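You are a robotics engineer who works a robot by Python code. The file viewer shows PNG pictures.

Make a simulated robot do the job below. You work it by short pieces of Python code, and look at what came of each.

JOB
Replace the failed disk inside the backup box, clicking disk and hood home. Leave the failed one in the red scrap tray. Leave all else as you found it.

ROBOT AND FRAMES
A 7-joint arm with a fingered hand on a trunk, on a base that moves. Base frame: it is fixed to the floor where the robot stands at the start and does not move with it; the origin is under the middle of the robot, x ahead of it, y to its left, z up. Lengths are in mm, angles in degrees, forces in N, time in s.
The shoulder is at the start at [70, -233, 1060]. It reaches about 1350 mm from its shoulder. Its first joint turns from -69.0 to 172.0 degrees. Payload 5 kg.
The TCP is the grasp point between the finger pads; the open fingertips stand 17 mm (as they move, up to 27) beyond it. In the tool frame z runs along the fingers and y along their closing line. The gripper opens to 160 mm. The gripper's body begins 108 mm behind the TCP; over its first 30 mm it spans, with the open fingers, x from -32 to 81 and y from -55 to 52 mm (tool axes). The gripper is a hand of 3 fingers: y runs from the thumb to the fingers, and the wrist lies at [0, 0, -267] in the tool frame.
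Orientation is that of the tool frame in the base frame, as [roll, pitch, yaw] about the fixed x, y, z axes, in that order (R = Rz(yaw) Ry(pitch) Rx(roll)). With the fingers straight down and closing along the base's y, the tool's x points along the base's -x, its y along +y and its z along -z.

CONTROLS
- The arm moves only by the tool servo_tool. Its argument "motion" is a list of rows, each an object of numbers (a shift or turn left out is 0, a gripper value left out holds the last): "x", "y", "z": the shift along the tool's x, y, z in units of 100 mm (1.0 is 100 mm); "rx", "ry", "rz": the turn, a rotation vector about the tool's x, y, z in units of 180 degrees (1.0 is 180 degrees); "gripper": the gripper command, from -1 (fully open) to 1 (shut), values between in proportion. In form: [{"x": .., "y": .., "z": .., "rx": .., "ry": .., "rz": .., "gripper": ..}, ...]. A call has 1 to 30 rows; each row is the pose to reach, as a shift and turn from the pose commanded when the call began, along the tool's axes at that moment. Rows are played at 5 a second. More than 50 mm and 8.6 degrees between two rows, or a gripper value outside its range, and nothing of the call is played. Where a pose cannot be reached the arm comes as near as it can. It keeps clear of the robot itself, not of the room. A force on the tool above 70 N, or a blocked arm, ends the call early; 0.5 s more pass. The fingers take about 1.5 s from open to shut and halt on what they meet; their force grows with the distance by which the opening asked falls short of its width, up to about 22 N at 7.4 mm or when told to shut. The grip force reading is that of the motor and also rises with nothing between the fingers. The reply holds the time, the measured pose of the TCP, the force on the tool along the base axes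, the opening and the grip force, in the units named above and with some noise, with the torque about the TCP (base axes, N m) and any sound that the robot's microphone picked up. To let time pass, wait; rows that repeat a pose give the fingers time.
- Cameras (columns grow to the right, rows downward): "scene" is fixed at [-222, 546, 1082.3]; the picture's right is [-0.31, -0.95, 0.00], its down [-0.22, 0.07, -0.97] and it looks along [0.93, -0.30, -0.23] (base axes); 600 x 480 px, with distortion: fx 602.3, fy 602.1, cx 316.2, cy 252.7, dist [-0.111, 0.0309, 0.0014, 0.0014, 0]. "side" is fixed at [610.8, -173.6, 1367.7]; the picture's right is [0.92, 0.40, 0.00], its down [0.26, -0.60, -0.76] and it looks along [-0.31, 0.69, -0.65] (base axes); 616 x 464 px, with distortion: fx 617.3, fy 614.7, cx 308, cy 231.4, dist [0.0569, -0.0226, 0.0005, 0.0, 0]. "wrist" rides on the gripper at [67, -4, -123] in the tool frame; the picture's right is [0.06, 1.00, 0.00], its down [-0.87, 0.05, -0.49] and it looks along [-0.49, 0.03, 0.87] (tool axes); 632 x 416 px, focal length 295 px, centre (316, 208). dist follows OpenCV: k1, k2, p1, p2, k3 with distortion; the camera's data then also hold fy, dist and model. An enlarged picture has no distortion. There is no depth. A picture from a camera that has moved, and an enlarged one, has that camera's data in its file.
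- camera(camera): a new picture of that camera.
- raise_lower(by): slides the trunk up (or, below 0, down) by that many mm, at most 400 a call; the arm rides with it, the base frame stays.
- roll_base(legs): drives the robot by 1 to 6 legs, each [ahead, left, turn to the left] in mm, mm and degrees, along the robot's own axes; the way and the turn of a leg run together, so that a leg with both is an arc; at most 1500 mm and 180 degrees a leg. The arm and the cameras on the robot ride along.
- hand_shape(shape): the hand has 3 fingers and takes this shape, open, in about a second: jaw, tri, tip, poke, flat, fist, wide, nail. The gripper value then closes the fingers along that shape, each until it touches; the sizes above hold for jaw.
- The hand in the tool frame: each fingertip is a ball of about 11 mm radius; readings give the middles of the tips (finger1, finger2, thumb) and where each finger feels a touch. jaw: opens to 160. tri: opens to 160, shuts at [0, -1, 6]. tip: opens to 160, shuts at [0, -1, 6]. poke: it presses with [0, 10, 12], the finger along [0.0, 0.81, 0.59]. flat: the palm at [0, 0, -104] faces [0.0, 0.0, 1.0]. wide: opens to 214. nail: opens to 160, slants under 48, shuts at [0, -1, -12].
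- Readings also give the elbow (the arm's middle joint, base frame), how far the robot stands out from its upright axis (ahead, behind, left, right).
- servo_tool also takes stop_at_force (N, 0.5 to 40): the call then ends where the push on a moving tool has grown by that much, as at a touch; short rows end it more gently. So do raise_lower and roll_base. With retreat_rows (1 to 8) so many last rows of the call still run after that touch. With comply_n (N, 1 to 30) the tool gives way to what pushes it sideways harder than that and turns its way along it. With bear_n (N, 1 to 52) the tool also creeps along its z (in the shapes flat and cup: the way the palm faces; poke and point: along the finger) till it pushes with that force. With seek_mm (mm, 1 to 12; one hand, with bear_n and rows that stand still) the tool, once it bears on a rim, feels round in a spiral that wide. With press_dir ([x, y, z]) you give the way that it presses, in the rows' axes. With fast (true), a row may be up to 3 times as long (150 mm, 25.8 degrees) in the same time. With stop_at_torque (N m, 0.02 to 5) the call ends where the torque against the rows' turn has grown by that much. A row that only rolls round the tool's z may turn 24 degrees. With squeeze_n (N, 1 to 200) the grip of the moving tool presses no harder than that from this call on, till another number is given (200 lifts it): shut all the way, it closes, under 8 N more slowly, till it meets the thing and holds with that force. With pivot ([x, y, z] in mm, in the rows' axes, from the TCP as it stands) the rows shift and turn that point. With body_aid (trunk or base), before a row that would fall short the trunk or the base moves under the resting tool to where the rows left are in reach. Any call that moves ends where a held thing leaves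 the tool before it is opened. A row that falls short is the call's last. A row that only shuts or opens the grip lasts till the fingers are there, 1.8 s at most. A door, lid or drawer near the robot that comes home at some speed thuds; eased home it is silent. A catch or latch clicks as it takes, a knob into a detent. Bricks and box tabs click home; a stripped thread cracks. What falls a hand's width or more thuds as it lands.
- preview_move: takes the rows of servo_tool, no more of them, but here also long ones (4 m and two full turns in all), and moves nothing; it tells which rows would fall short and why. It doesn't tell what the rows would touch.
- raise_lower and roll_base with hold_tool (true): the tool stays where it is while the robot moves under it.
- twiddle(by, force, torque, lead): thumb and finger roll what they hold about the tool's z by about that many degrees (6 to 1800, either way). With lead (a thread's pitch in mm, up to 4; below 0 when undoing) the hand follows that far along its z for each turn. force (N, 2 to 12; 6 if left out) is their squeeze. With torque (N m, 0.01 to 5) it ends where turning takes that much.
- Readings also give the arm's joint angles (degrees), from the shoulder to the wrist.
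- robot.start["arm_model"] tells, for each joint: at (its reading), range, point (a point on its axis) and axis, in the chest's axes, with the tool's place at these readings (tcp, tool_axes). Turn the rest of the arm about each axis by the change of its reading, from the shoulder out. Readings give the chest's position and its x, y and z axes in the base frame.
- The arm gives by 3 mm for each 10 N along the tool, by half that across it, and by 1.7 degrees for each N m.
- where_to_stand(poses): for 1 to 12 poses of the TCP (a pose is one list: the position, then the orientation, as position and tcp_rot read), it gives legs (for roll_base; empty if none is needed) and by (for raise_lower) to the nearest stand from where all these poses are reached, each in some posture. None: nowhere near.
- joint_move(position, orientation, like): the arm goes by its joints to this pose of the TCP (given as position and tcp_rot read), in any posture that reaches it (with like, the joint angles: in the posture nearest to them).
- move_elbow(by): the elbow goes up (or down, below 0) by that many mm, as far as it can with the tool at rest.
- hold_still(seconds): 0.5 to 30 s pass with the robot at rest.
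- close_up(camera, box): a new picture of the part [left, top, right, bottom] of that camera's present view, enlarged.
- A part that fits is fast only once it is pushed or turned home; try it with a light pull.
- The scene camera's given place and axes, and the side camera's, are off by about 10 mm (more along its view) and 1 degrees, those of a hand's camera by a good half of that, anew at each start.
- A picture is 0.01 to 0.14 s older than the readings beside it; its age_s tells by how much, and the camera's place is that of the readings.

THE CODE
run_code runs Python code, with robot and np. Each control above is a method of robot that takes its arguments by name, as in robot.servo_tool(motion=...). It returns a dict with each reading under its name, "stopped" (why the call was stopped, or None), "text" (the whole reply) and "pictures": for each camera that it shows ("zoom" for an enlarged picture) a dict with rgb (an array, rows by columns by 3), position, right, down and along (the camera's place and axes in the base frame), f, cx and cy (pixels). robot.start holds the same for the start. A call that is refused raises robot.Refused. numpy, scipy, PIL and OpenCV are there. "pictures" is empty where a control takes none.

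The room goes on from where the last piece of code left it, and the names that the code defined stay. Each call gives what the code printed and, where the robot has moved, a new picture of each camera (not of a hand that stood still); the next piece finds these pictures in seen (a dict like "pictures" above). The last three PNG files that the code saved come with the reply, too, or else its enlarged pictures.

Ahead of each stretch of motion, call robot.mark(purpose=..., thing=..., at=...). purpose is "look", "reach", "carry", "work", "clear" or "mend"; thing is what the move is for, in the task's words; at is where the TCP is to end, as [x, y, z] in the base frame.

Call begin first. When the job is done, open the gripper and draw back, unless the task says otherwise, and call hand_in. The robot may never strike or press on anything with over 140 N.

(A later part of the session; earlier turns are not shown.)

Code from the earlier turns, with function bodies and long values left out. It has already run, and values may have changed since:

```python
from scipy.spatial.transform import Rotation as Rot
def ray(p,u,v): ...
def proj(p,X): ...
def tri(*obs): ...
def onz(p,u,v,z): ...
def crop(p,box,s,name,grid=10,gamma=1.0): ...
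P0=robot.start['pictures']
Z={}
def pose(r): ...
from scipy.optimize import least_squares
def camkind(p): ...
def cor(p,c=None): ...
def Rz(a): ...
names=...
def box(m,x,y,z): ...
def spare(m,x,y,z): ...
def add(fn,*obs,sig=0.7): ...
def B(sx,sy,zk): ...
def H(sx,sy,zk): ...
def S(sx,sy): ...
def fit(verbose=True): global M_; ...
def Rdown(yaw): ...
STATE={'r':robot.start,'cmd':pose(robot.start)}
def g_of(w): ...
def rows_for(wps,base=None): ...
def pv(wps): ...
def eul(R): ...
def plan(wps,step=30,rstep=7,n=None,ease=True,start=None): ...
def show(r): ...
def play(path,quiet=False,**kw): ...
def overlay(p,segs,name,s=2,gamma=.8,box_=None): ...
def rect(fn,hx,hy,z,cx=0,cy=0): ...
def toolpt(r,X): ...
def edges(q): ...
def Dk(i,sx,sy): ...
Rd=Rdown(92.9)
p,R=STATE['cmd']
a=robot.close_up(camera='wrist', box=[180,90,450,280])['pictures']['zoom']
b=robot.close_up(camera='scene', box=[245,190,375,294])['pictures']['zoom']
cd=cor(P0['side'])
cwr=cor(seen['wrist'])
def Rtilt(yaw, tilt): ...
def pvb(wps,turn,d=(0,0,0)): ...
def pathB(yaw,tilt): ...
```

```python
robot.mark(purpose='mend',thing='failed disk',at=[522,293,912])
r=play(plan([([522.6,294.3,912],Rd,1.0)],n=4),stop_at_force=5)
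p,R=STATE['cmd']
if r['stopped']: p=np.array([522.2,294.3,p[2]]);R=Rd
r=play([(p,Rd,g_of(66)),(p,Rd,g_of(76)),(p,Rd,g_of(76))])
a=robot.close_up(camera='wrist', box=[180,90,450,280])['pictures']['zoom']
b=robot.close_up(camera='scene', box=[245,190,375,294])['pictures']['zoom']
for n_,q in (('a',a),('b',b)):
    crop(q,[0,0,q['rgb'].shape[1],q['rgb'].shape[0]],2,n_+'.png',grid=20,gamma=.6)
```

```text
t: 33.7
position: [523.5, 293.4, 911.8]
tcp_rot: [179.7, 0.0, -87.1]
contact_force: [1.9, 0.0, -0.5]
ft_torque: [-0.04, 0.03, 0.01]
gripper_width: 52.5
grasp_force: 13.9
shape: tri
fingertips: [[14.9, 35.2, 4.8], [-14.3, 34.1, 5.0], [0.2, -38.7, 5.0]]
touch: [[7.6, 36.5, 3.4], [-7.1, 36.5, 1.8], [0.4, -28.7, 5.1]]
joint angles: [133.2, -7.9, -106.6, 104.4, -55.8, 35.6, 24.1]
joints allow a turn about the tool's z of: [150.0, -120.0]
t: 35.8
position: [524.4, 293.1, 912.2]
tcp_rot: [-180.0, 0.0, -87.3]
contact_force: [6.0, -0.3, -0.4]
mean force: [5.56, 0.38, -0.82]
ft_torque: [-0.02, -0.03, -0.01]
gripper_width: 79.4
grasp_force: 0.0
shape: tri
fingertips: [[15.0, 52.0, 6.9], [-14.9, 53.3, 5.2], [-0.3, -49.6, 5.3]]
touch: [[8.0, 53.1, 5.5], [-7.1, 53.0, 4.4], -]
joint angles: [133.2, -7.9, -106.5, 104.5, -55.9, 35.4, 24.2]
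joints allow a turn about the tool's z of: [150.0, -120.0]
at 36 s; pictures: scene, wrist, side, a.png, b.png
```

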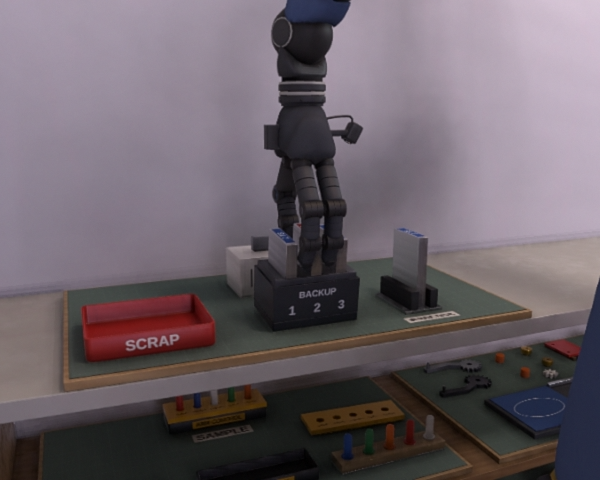

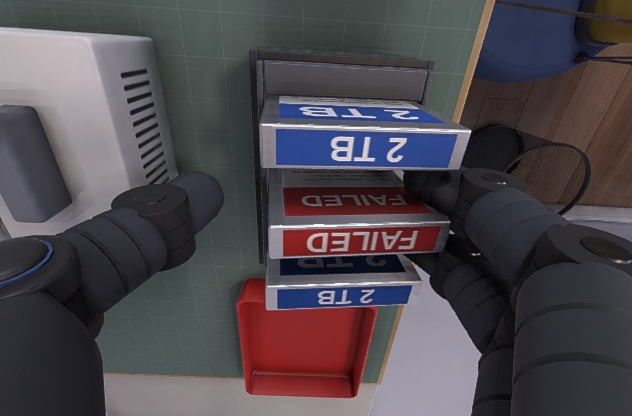

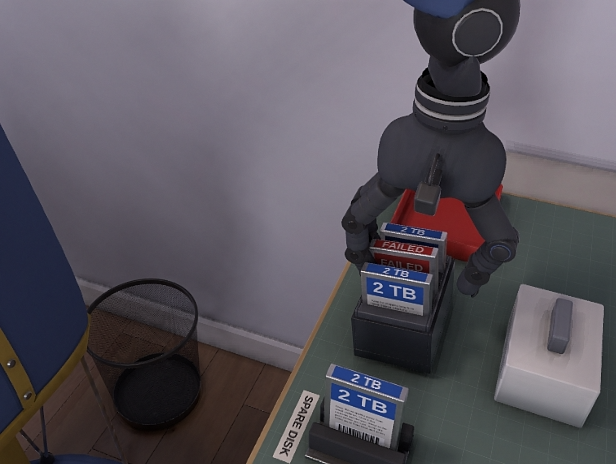

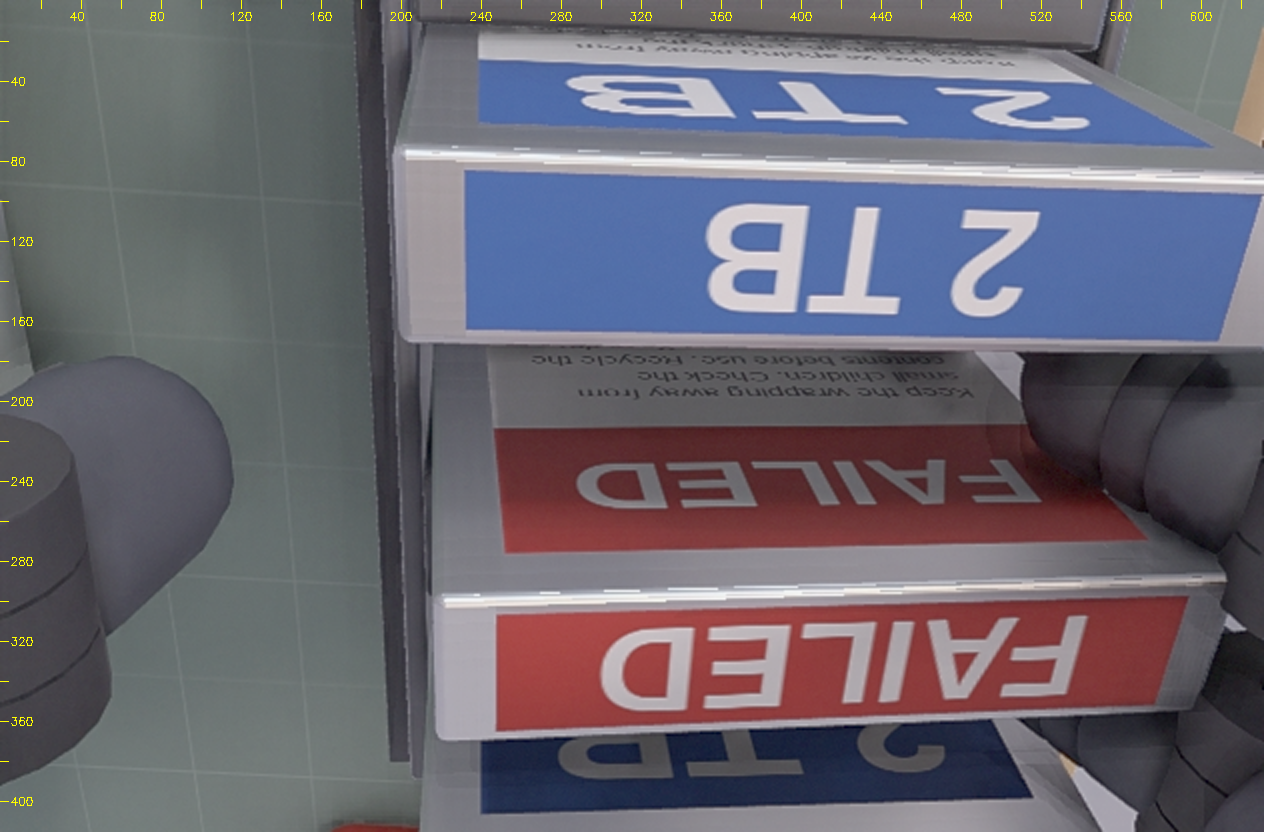

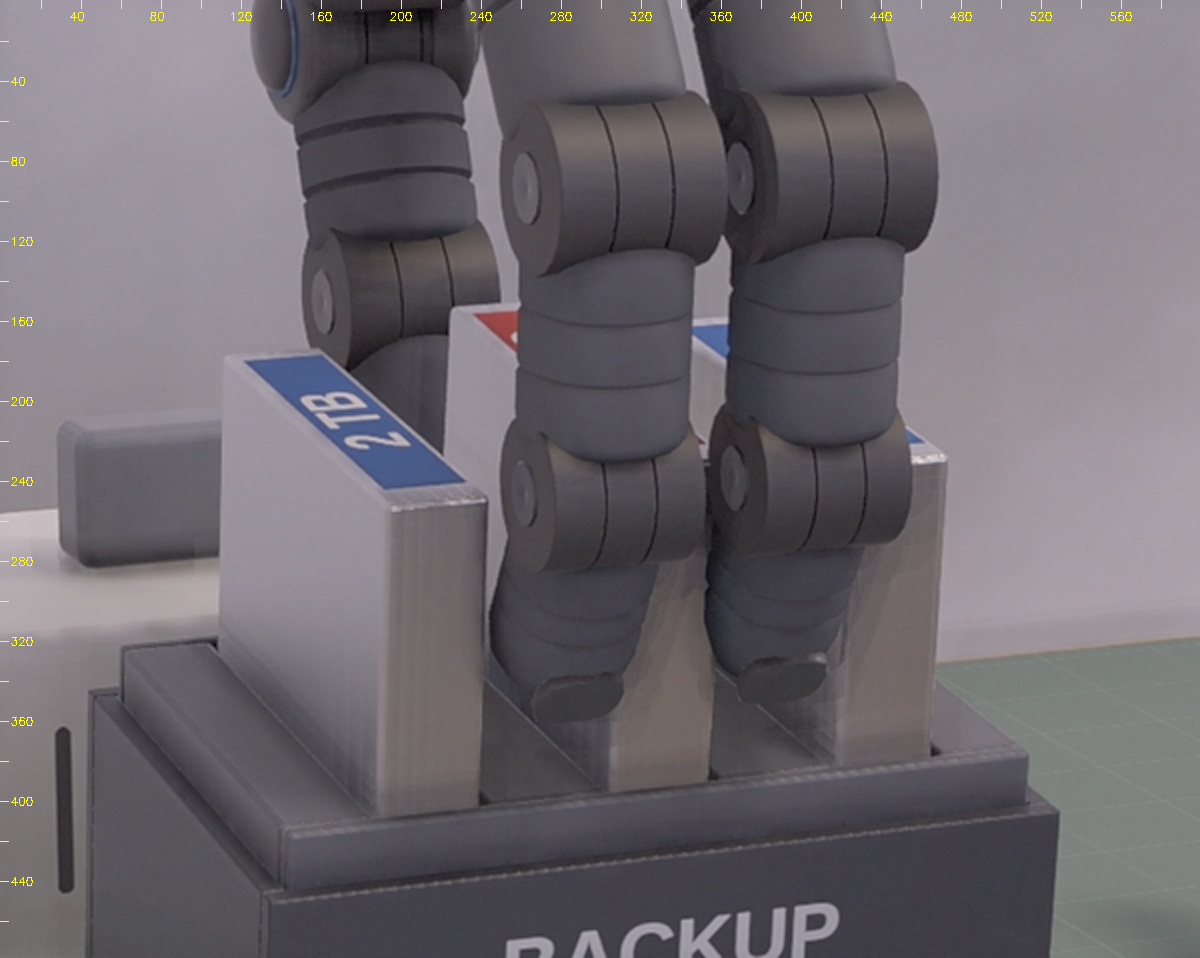

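```python
Z['s6']=robot.close_up(camera='scene', box=[240,215,380,335])['pictures']['zoom']
Z['d6']=robot.close_up(camera='side', box=[330,210,490,385])['pictures']['zoom']
Z['w6']=robot.close_up(camera='wrist', box=[220,40,520,320])['pictures']['zoom']
for n_,q in (('a',Z['s6']),('b',Z['d6']),('c',Z['w6'])):
    crop(q,[0,0,q['rgb'].shape[1],q['rgb'].shape[0]],2,n_+'.png',grid=20,gamma=.55)
```

```text
at 36 s; pictures: a.png, b.png, c.png
```

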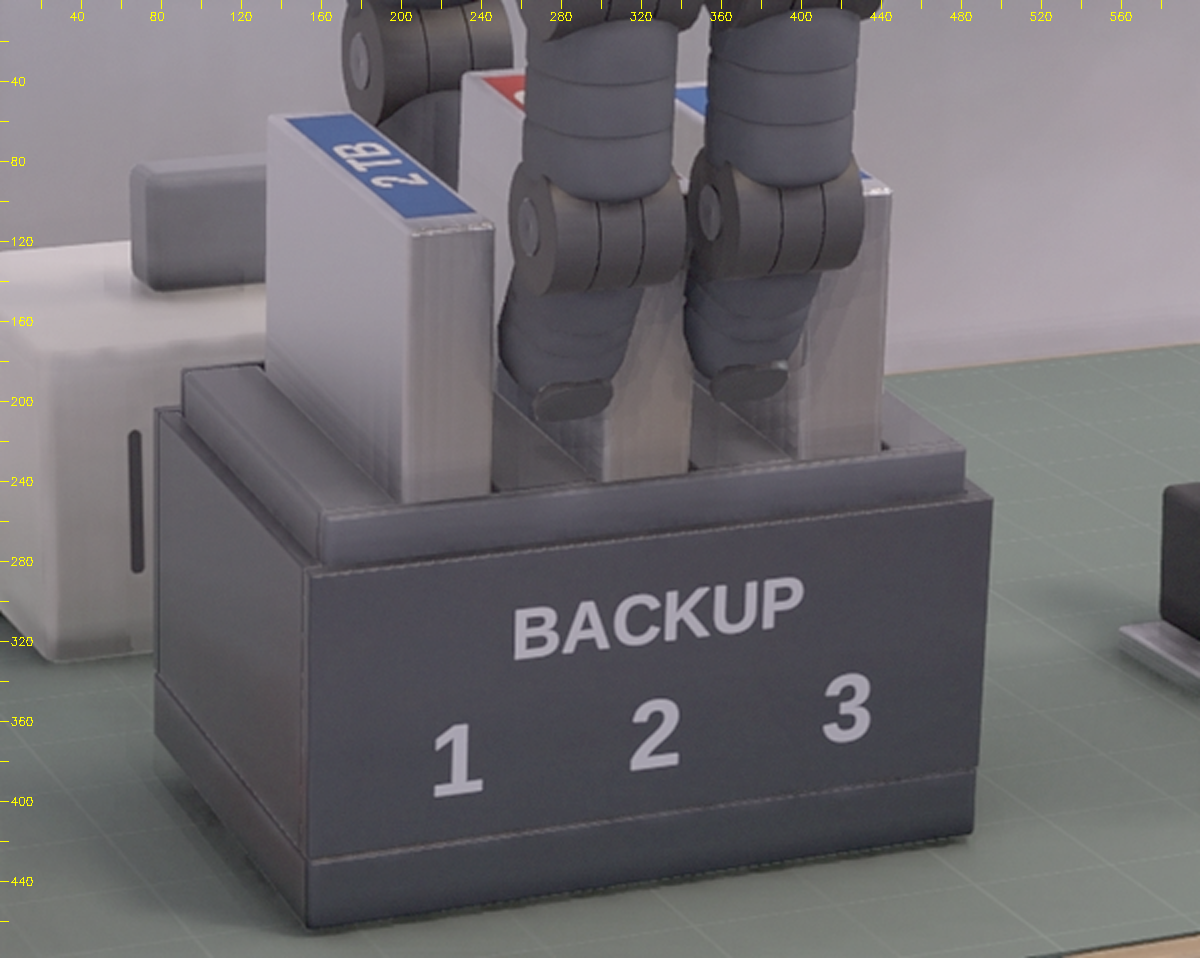

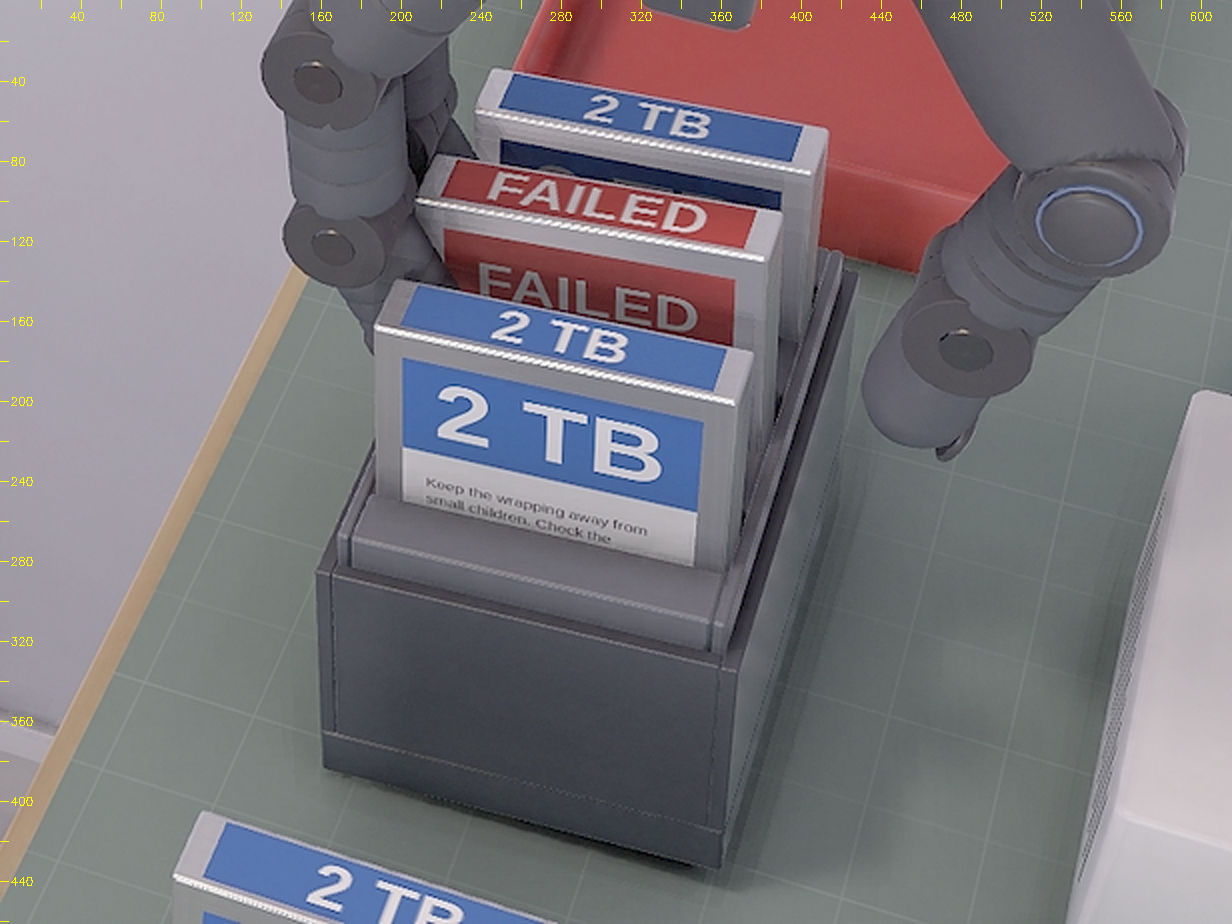

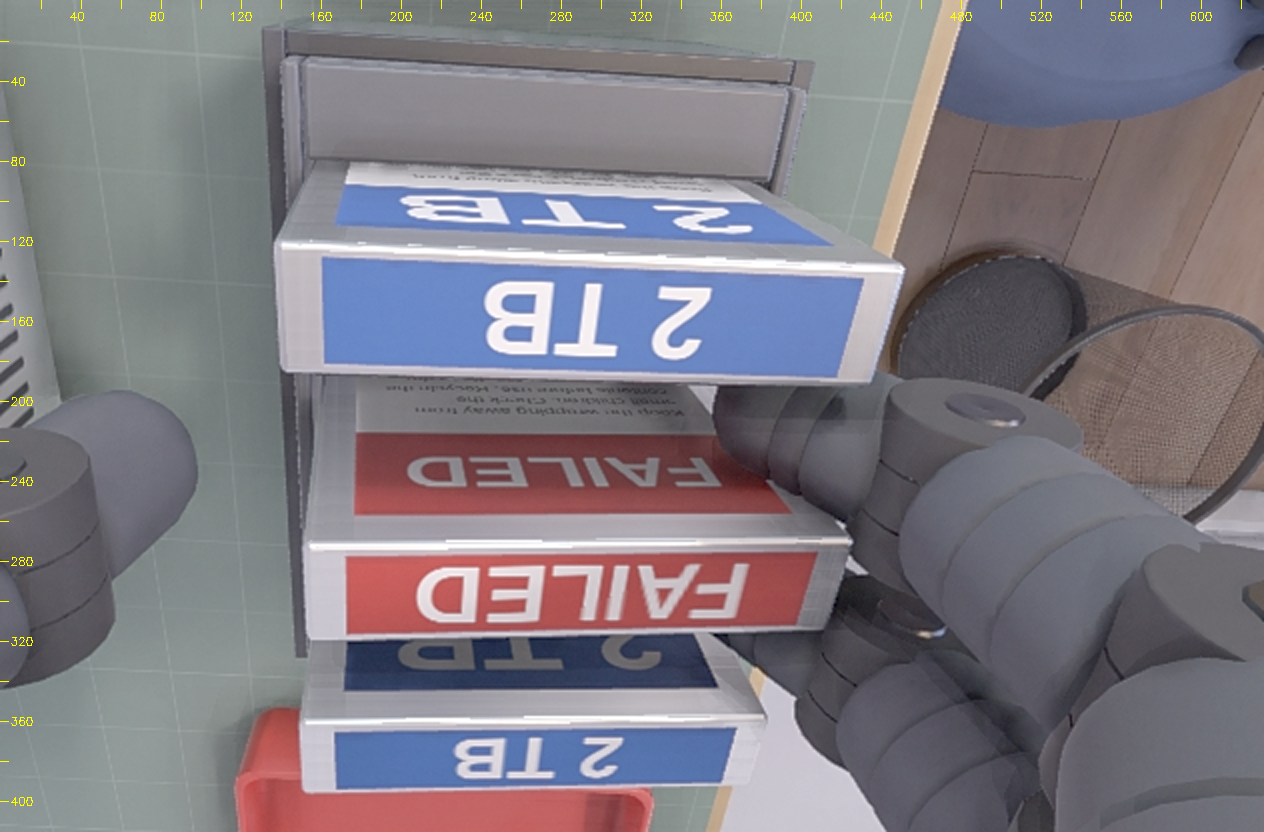

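```python
a,b,c=cor(Z['s6']),cor(Z['d6']),cor(Z['w6'])
def posefit(obs,x0=None):
    # obs: (pic,u,v,local point); returns centre, rotvec(deg)
    def res(x):
        R=Rot.from_rotvec(np.radians(x[3:])).as_matrix();r=[]
        for q,u,v,X in obs: r+=list((proj(q,x[:3]+R@np.array(X))-[u,v])*((x[:3]-q['position'])@q['along'])/q['f'])
        return np.array(r)
    o=least_squares(res,x0);return o.x,np.sqrt((o.fun**2).mean())
m=names;hx,hy=m['dD']/2,m['dT']/2;zt=m['zd']-m['z0'];zs=m['zs']-m['z0'];P=m['pitch'];Dx,Wy=m['D']/2,m['W']/2
obs=[(b,244,33,(-hx,P+hy,zt)),(b,236,56,(-hx,P-hy,zt)),(b,414,64,(hx,P+hy,zt)),(b,407,87,(hx,P-hy,zt)),
(b,197,139,(-hx,-P+hy,zt)),(b,186,163,(-hx,-P-hy,zt)),(b,377,175,(hx,-P+hy,zt)),(b,367,202,(hx,-P-hy,zt)),
(a,133,58,(hx,P+hy,zt)),(a,203,116,(-hx,P+hy,zt)),(a,247,112,(-hx,P-hy,zt)),(a,446,94,(-hx,-P-hy,zt)),
(c,137,121,(hx,-P-hy,zt)),(c,452,133,(-hx,-P-hy,zt)),(c,140,186,(hx,-P+hy,zt)),(c,436,191,(-hx,-P+hy,zt)),(c,150,396,(hx,P+hy,zt)),(c,373,393,(-hx,P+hy,zt)),
(a,153,464,(-Dx,Wy,0)),(a,486,417,(-Dx,-Wy,0)),(a,77,368,(Dx,Wy,0)),(b,161,384,(-Dx,-Wy,0)),(b,361,434,(Dx,-Wy,0))]
xb,e=posefit(obs,np.array([520,293,813,0,-5,3.]));print('box',xb.round(1),e)
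obs=[(b,218,76,(-hx,hy,0)),(b,207,100,(-hx,-hy,0)),(b,391,105,(hx,hy,0)),(b,382,130,(hx,-hy,0)),(a,230,36,(hx,hy,0)),
(c,151,271,(hx,-hy,0)),(c,153,320,(hx,hy,0)),(c,426,269,(-hx,-hy,0)),(c,414,314,(-hx,hy,0))]
xd,e=posefit(obs,np.array([510,293,933,0,-5,3.]));print('disk',xd.round(1),e)
Rk=Rot.from_rotvec(np.radians(xd[3:])).as_matrix()
p,R=pose(STATE['r'])
for t in STATE['r']['fingertips']: print('tip in disk frame',(Rk.T@(p+R@np.array(t)-xd[:3])).round(1))
```

```text
box [ 5.175e+02  2.935e+02  8.162e+02  2.000e-01 -4.200e+00  3.000e+00] 0.7265352707738018
disk [506.5 292.9 932.2   1.5  -6.2   3. ] 0.5174598429040803
tip in disk frame [-36.9 -16.  -22.7]
tip in disk frame [-37.8  13.9 -21.6]
tip in disk frame [ 64.4  -1.4 -32.5]
at 36 s; pictures: none, as the robot has not moved
```

```python
robot.mark(purpose='mend',thing='backup box',at=[529,294,912])
p,R=STATE['cmd']
ex=Rz(2.9)@np.array([1.,0,0])
path=[(p+ex*dx,Rd,STATE['g']) for dx in (1,2.5,4,5.2,6,6.3)]
pm=p+ex*6.3+Rd@np.array([0,52.5,0])
def about(psi,dx=0):
    Rn=Rz(psi)@Rd
    return (pm+ex*dx-Rn@np.array([0,52.5,0]),Rn,STATE['g'])
path+=[about(-3),about(-7),about(-11),about(-12),about(-12),about(-12)]
r=play(path)
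Z['d7']=robot.close_up(camera='side', box=[330,210,490,385])['pictures']['zoom']
Z['s7']=robot.close_up(camera='scene', box=[240,215,380,335])['pictures']['zoom']
```

```text
t: 38.9
position: [527.5, 282.1, 912.4]
tcp_rot: [-179.9, 0.3, -98.8]
contact_force: [0.1, 0.6, -2.1]
mean force: [0.33, 0.24, -1.33]
ft_torque: [0.0, -0.05, 0.03]
gripper_width: 76.4
grasp_force: 0.0
shape: tri
fingertips: [[14.4, 47.8, 5.3], [-15.6, 50.2, 5.8], [-0.3, -49.6, 5.3]]
touch: [[7.0, 47.9, 6.2], [-7.9, 48.6, 7.1], -]
joint angles: [132.1, -6.6, -105.9, 105.2, -57.5, 34.4, 34.9]
joints allow a turn about the tool's z of: [140.0, -150.0]
at 39 s; pictures: scene, wrist, side, 105_zoom.png, 106_zoom.png
```

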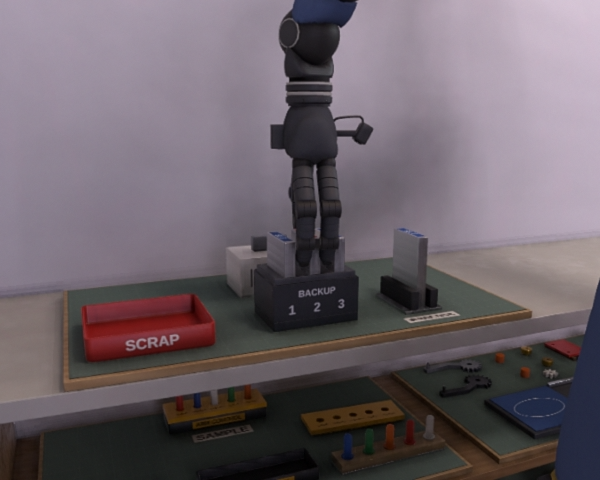

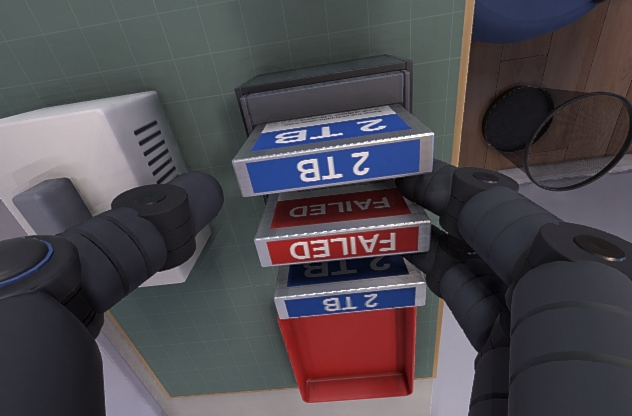

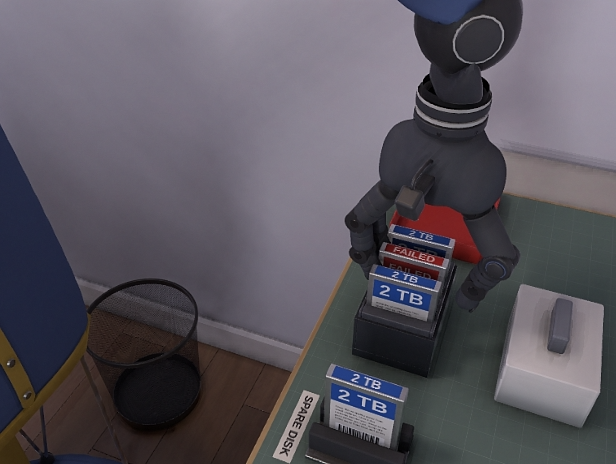

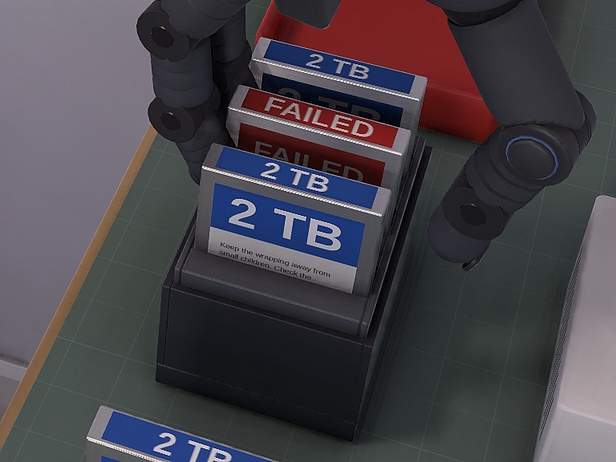

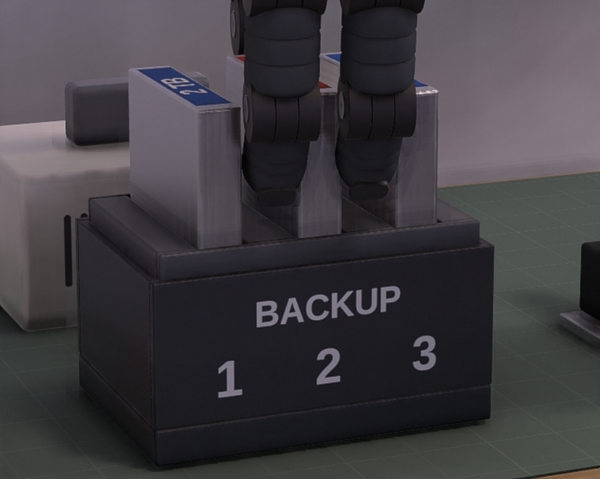

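```python
Z['w7']=robot.close_up(camera='wrist', box=[200,40,500,330])['pictures']['zoom']
for n_,q in (('a',Z['s7']),('b',Z['d7']),('c',Z['w7'])):
    crop(q,[0,0,q['rgb'].shape[1],q['rgb'].shape[0]],2,n_+'.png',grid=20,gamma=.55)
```

```text
at 39 s; pictures: a.png, b.png, c.png
```

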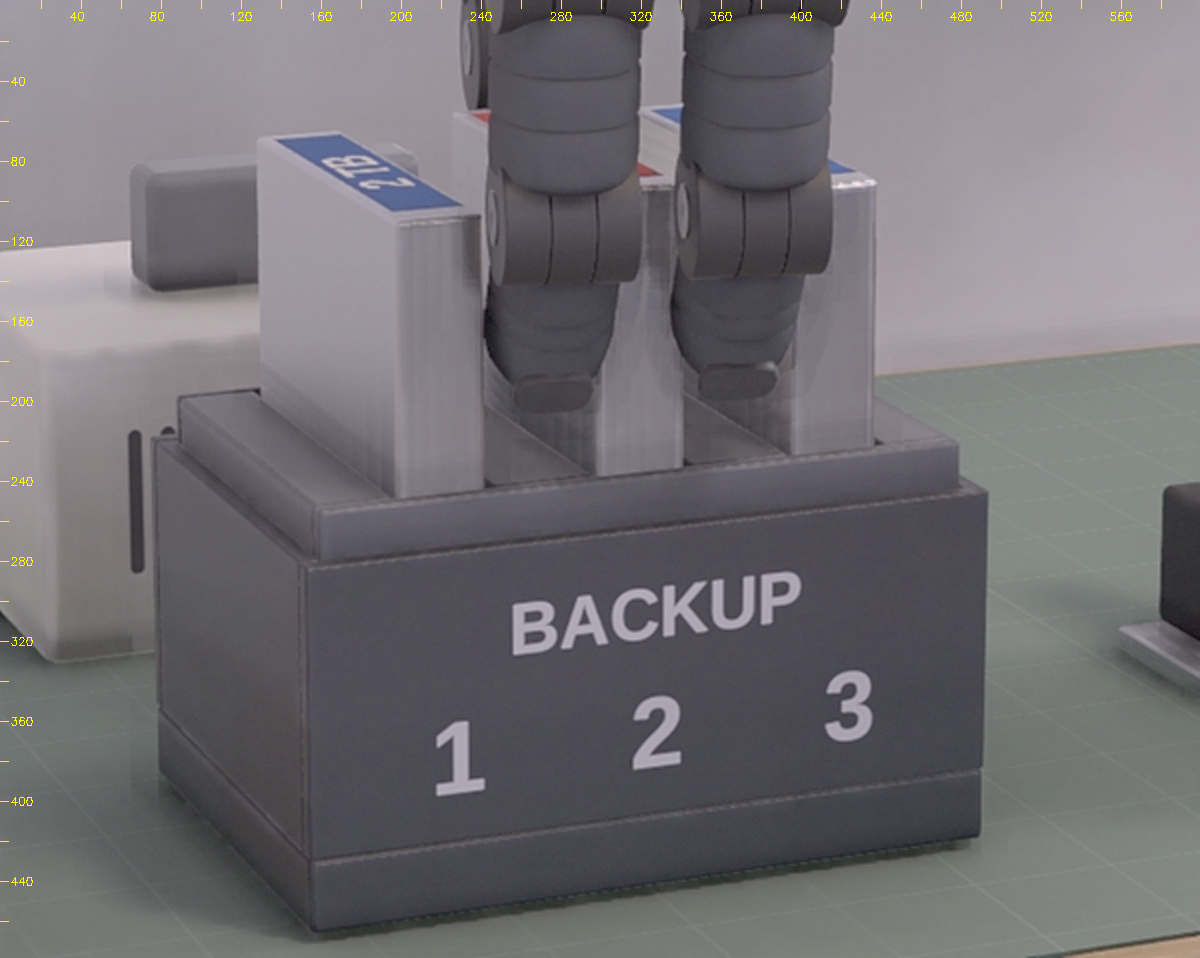

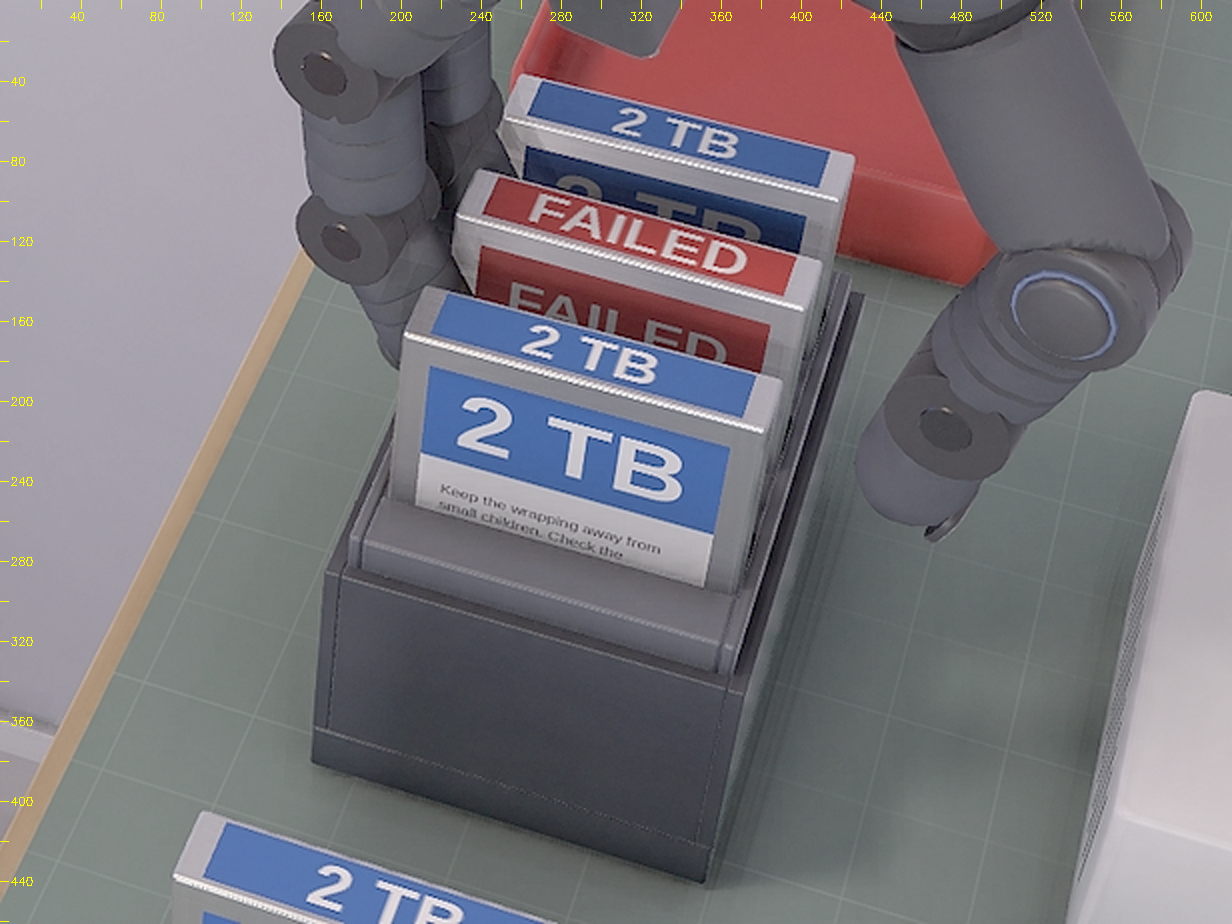

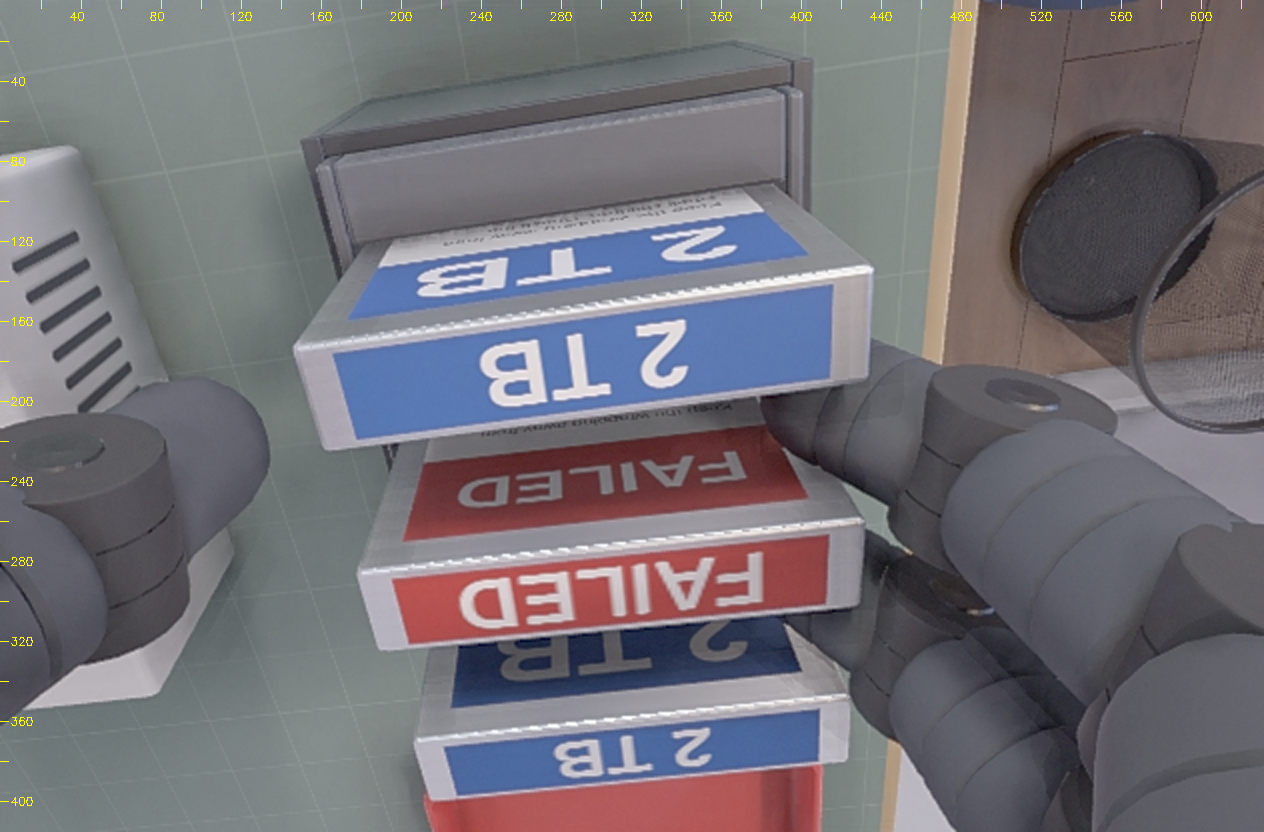

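```python
a,b,c=cor(Z['s7']),cor(Z['d7']),cor(Z['w7'])
obs=[(b,260,36,(-hx,P+hy,zt)),(b,250,59,(-hx,P-hy,zt)),(b,427,77,(hx,P+hy,zt)),(b,420,101,(hx,P-hy,zt)),
(b,213,142,(-hx,-P+hy,zt)),(b,201,167,(-hx,-P-hy,zt)),(b,391,189,(hx,-P+hy,zt)),(b,382,216,(hx,-P-hy,zt)),
(a,128,69,(hx,P+hy,zt)),(a,198,110,(-hx,P+hy,zt)),(a,240,106,(-hx,P-hy,zt)),(a,439,90,(-hx,-P-hy,zt)),
(c,146,173,(hx,-P-hy,zt)),(c,437,133,(-hx,-P-hy,zt)),(c,162,225,(hx,-P+hy,zt)),(c,435,190,(-hx,-P+hy,zt)),(c,215,400,(hx,P+hy,zt)),(c,424,381,(-hx,P+hy,zt)),
(a,157,466,(-Dx,Wy,0)),(a,490,418,(-Dx,-Wy,0)),(a,79,386,(Dx,Wy,0)),(b,155,381,(-Dx,-Wy,0)),(b,353,442,(Dx,-Wy,0))]
xb,e=posefit(obs,np.array([520,293,813,0,0,3.]));print('box',xb.round(1).tolist(),e)
obs=[(b,238,83,(-hx,hy,0)),(b,227,106,(-hx,-hy,0)),(b,411,129,(hx,hy,0)),(b,402,155,(hx,-hy,0)),(a,226,56,(hx,hy,0)),
(c,178,286,(hx,-hy,0)),(c,189,325,(hx,hy,0)),(c,432,259,(-hx,-hy,0)),(c,430,303,(-hx,hy,0))]
xd,e=posefit(obs,np.array([510,293,933,0,0,3.]));print('disk',xd.round(1).tolist(),e)
Rk=Rot.from_rotvec(np.radians(xd[3:])).as_matrix()
p,R=pose(STATE['r'])
for t in STATE['r']['fingertips']: print('tip in disk frame',(Rk.T@(p+R@np.array(t)-xd[:3])).round(1))
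```

```text
box [514.4, 293.5, 813.6, -0.1, 0.0, 2.9] 0.37666735123454964
disk [514.7, 292.9, 927.7, 0.9, 0.5, 2.0] 0.20675368761154855
tip in disk frame [-37.  -16.7 -20.8]
tip in disk frame [-33.7  13.2 -21.5]
tip in disk frame [ 61.4 -20.6 -19.7]
at 39 s; pictures: none, as the robot has not moved
```

```python
robot.mark(purpose='mend',thing='failed disk',at=[520,294,912])
p,R=STATE['cmd']
f1=np.array([15,48.5,0]); pf=p+R@f1
def about1(psi,out):
    Rn=Rz(psi)@Rd
    return (pf-ex*out-Rn@f1,Rn,STATE['g'])
path=[about1(-9,0.4),about1(-5,0.9),about1(-2,1.3),about1(0,1.8),about1(0,3),about1(0,4.5),about1(0,6),about1(0,7.5),about1(0,7.5),about1(0,7.5)]
print(path[-1][0])
r=play(path,stop_at_force=4.5)
Z['d8']=robot.close_up(camera='side', box=[330,210,490,385])['pictures']['zoom']
Z['w8']=robot.close_up(camera='wrist', box=[200,40,500,330])['pictures']['zoom']
```

```text
[518.22504946 293.5738677  912.        ]
t: 41.1
position: [518.9, 293.9, 912.4]
tcp_rot: [-179.9, 0.1, -87.2]
contact_force: [-0.4, 0.7, 0.4]
mean force: [0.36, -0.23, 0.04]
ft_torque: [-0.02, -0.04, 0.02]
gripper_width: 75.5
grasp_force: 0.0
shape: tri
fingertips: [[15.3, 48.7, 5.6], [-15.0, 48.1, 5.8], [-0.3, -49.6, 5.3]]
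joint angles: [133.6, -7.9, -106.5, 105.1, -55.2, 35.2, 25.0]
joints allow a turn about the tool's z of: [150.0, -130.0]
at 41 s; pictures: scene, wrist, side, 110_zoom.png, 111_zoom.png
```

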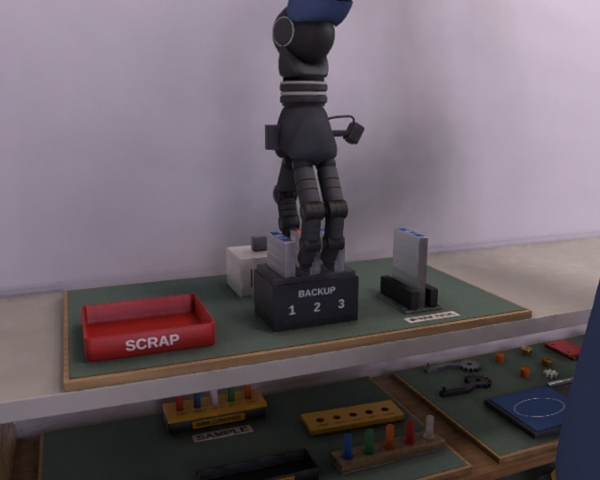

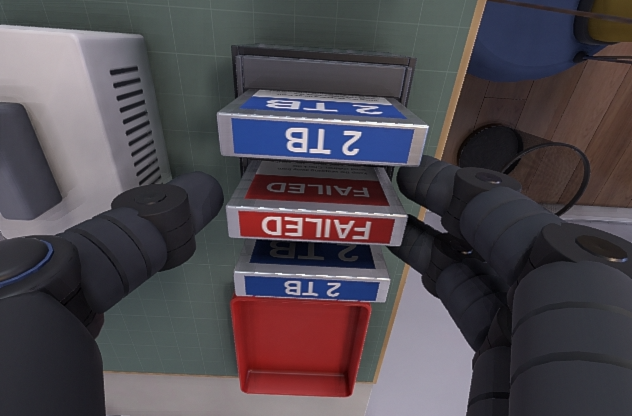

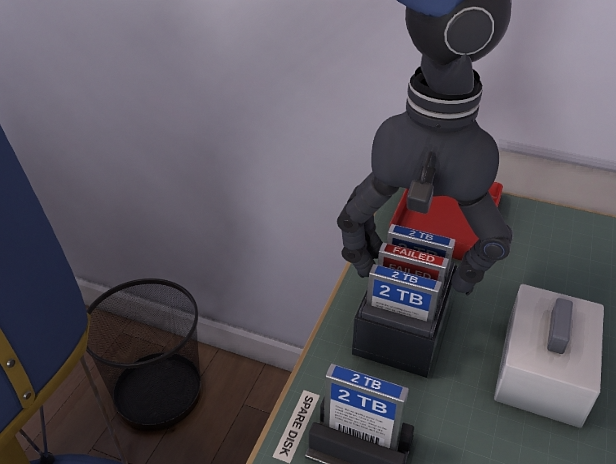

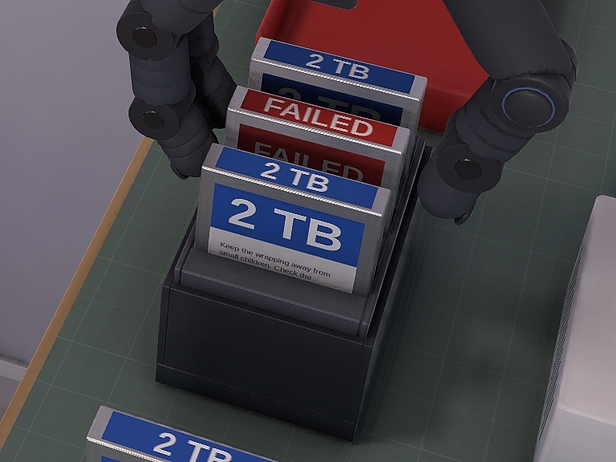

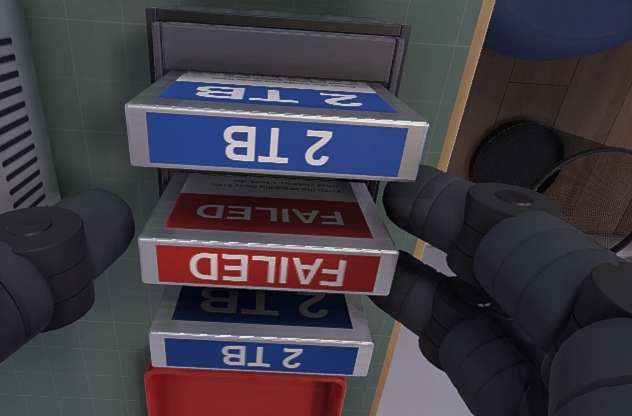

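```python
for t in (20,25,30,35):
  for x in (510,530):
    w=[([517,293,1025],Rd,None),([520,380,1015],Rtilt(93,-t*.6),None),([x,450,985],Rtilt(93,-t),None),([x,500,940],Rtilt(93,-t),None),([x,562-85*np.sin(np.radians(t)),820+85*np.cos(np.radians(t))],Rtilt(93,-t),None),([x,505,875],Rtilt(93,-t),None),([x,488,856],Rtilt(93,-t),None),([x,470,900],Rtilt(93,-t*.8),None),([x,400,990],Rtilt(93,-t*.4),None)]
    print(t,x,Rtilt(93,-t)[:,2].round(2),pvb(w,0))
robot.mark(purpose='reach',thing='failed disk',at=[517,293,912])
p=np.array([516.3,293.4,912.])
r=play([(p,Rd,STATE['g']),(p,Rd,1.0),(p,Rd,1.0),(p,Rd,1.0)],squeeze_n=5)
```

```text
20 510 [-0.02  0.34 -0.94] every row is in reach
20 530 [-0.02  0.34 -0.94] every row is in reach
25 510 [-0.02  0.42 -0.91] every row is in reach
25 530 [-0.02  0.42 -0.91] every row is in reach
30 510 [-0.03  0.5  -0.87] every row is in reach
30 530 [-0.03  0.5  -0.87] every row is in reach
35 510 [-0.03  0.57 -0.82] every row is in reach
35 530 [-0.03  0.57 -0.82] every row is in reach
t: 42.6
position: [516.4, 293.3, 912.4]
tcp_rot: [-179.9, 0.1, -87.1]
contact_force: [-0.7, -0.6, 0.2]
mean force: [0.15, -0.23, 0.29]
ft_torque: [0.0, 0.0, 0.01]
gripper_width: 61.8
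grasp_force: 4.9
shape: tri
fingertips: [[15.0, 42.2, 6.4], [-15.9, 40.8, 6.2], [0.0, -41.8, 5.0]]
touch: [[7.5, 37.6, 5.5], [-7.2, 36.8, 5.7], [-0.5, -32.6, 5.0]]
joint angles: [133.6, -7.8, -106.3, 105.4, -55.3, 35.1, 25.2]
joints allow a turn about the tool's z of: [150.0, -130.0]
at 43 s; pictures: scene, wrist, side
```

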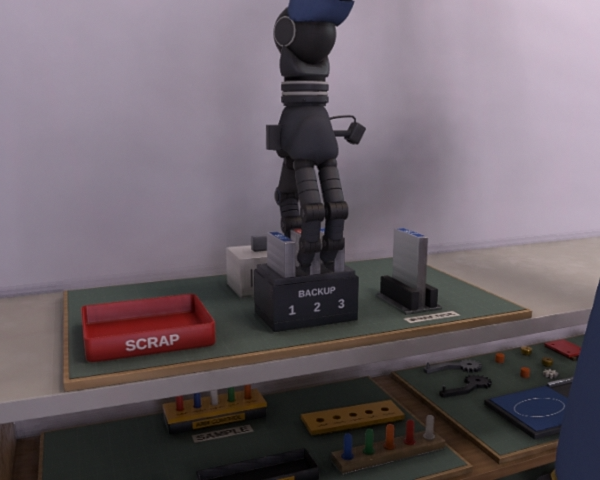

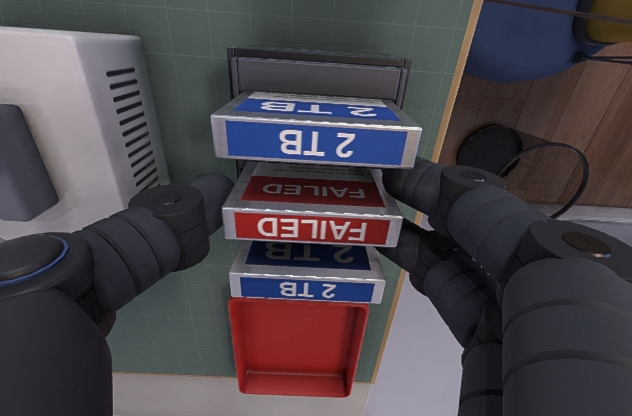

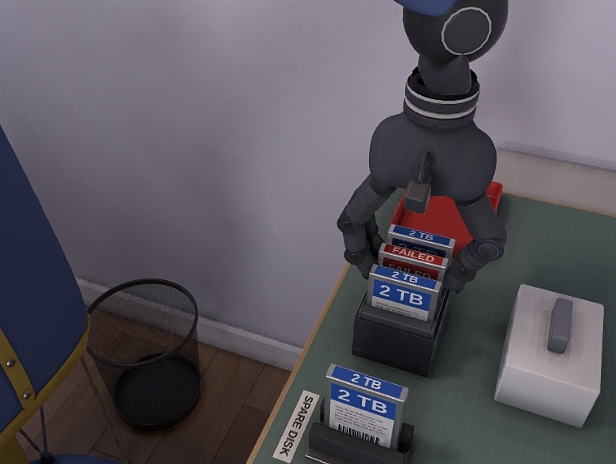

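```python
GRIP2=STATE['r'];WG2=robot.close_up(camera='wrist', box=[200,100,430,270])['pictures']['zoom']
robot.mark(purpose='carry',thing='failed disk',at=[516,293,972])
p,R=STATE['cmd']
r=play([(p+[0,0,dz],Rd,1.0) for dz in (2,6,12,20,30,40,50,57,60)],stop_at_force=5)
MOUTH=r
Z['wm']=robot.close_up(camera='wrist', box=[200,100,430,270])['pictures']['zoom']
Z['sm']=robot.close_up(camera='scene', box=[250,185,375,285])['pictures']['zoom']
Z['dm']=robot.close_up(camera='side', box=[330,180,490,330])['pictures']['zoom']
```

```text
t: 45.6
position: [515.4, 293.9, 971.6]
tcp_rot: [-179.9, 0.1, -87.1]
contact_force: [0.1, 0.3, -1.9]
ft_torque: [-0.02, -0.02, 0.0]
gripper_width: 61.4
grasp_force: 5.0
shape: tri
fingertips: [[15.0, 42.2, 6.4], [-14.9, 41.6, 7.0], [0.0, -41.8, 5.0]]
touch: [[8.0, 36.8, 6.3], [-6.8, 37.1, 7.2], [-0.1, -32.9, 4.9]]
joint angles: [137.4, -6.6, -104.3, 103.4, -57.1, 40.5, 23.3]
joints allow a turn about the tool's z of: [150.0, -170.0]
at 46 s; pictures: scene, wrist, side, 125_zoom.png, 126_zoom.png, 127_zoom.png
```

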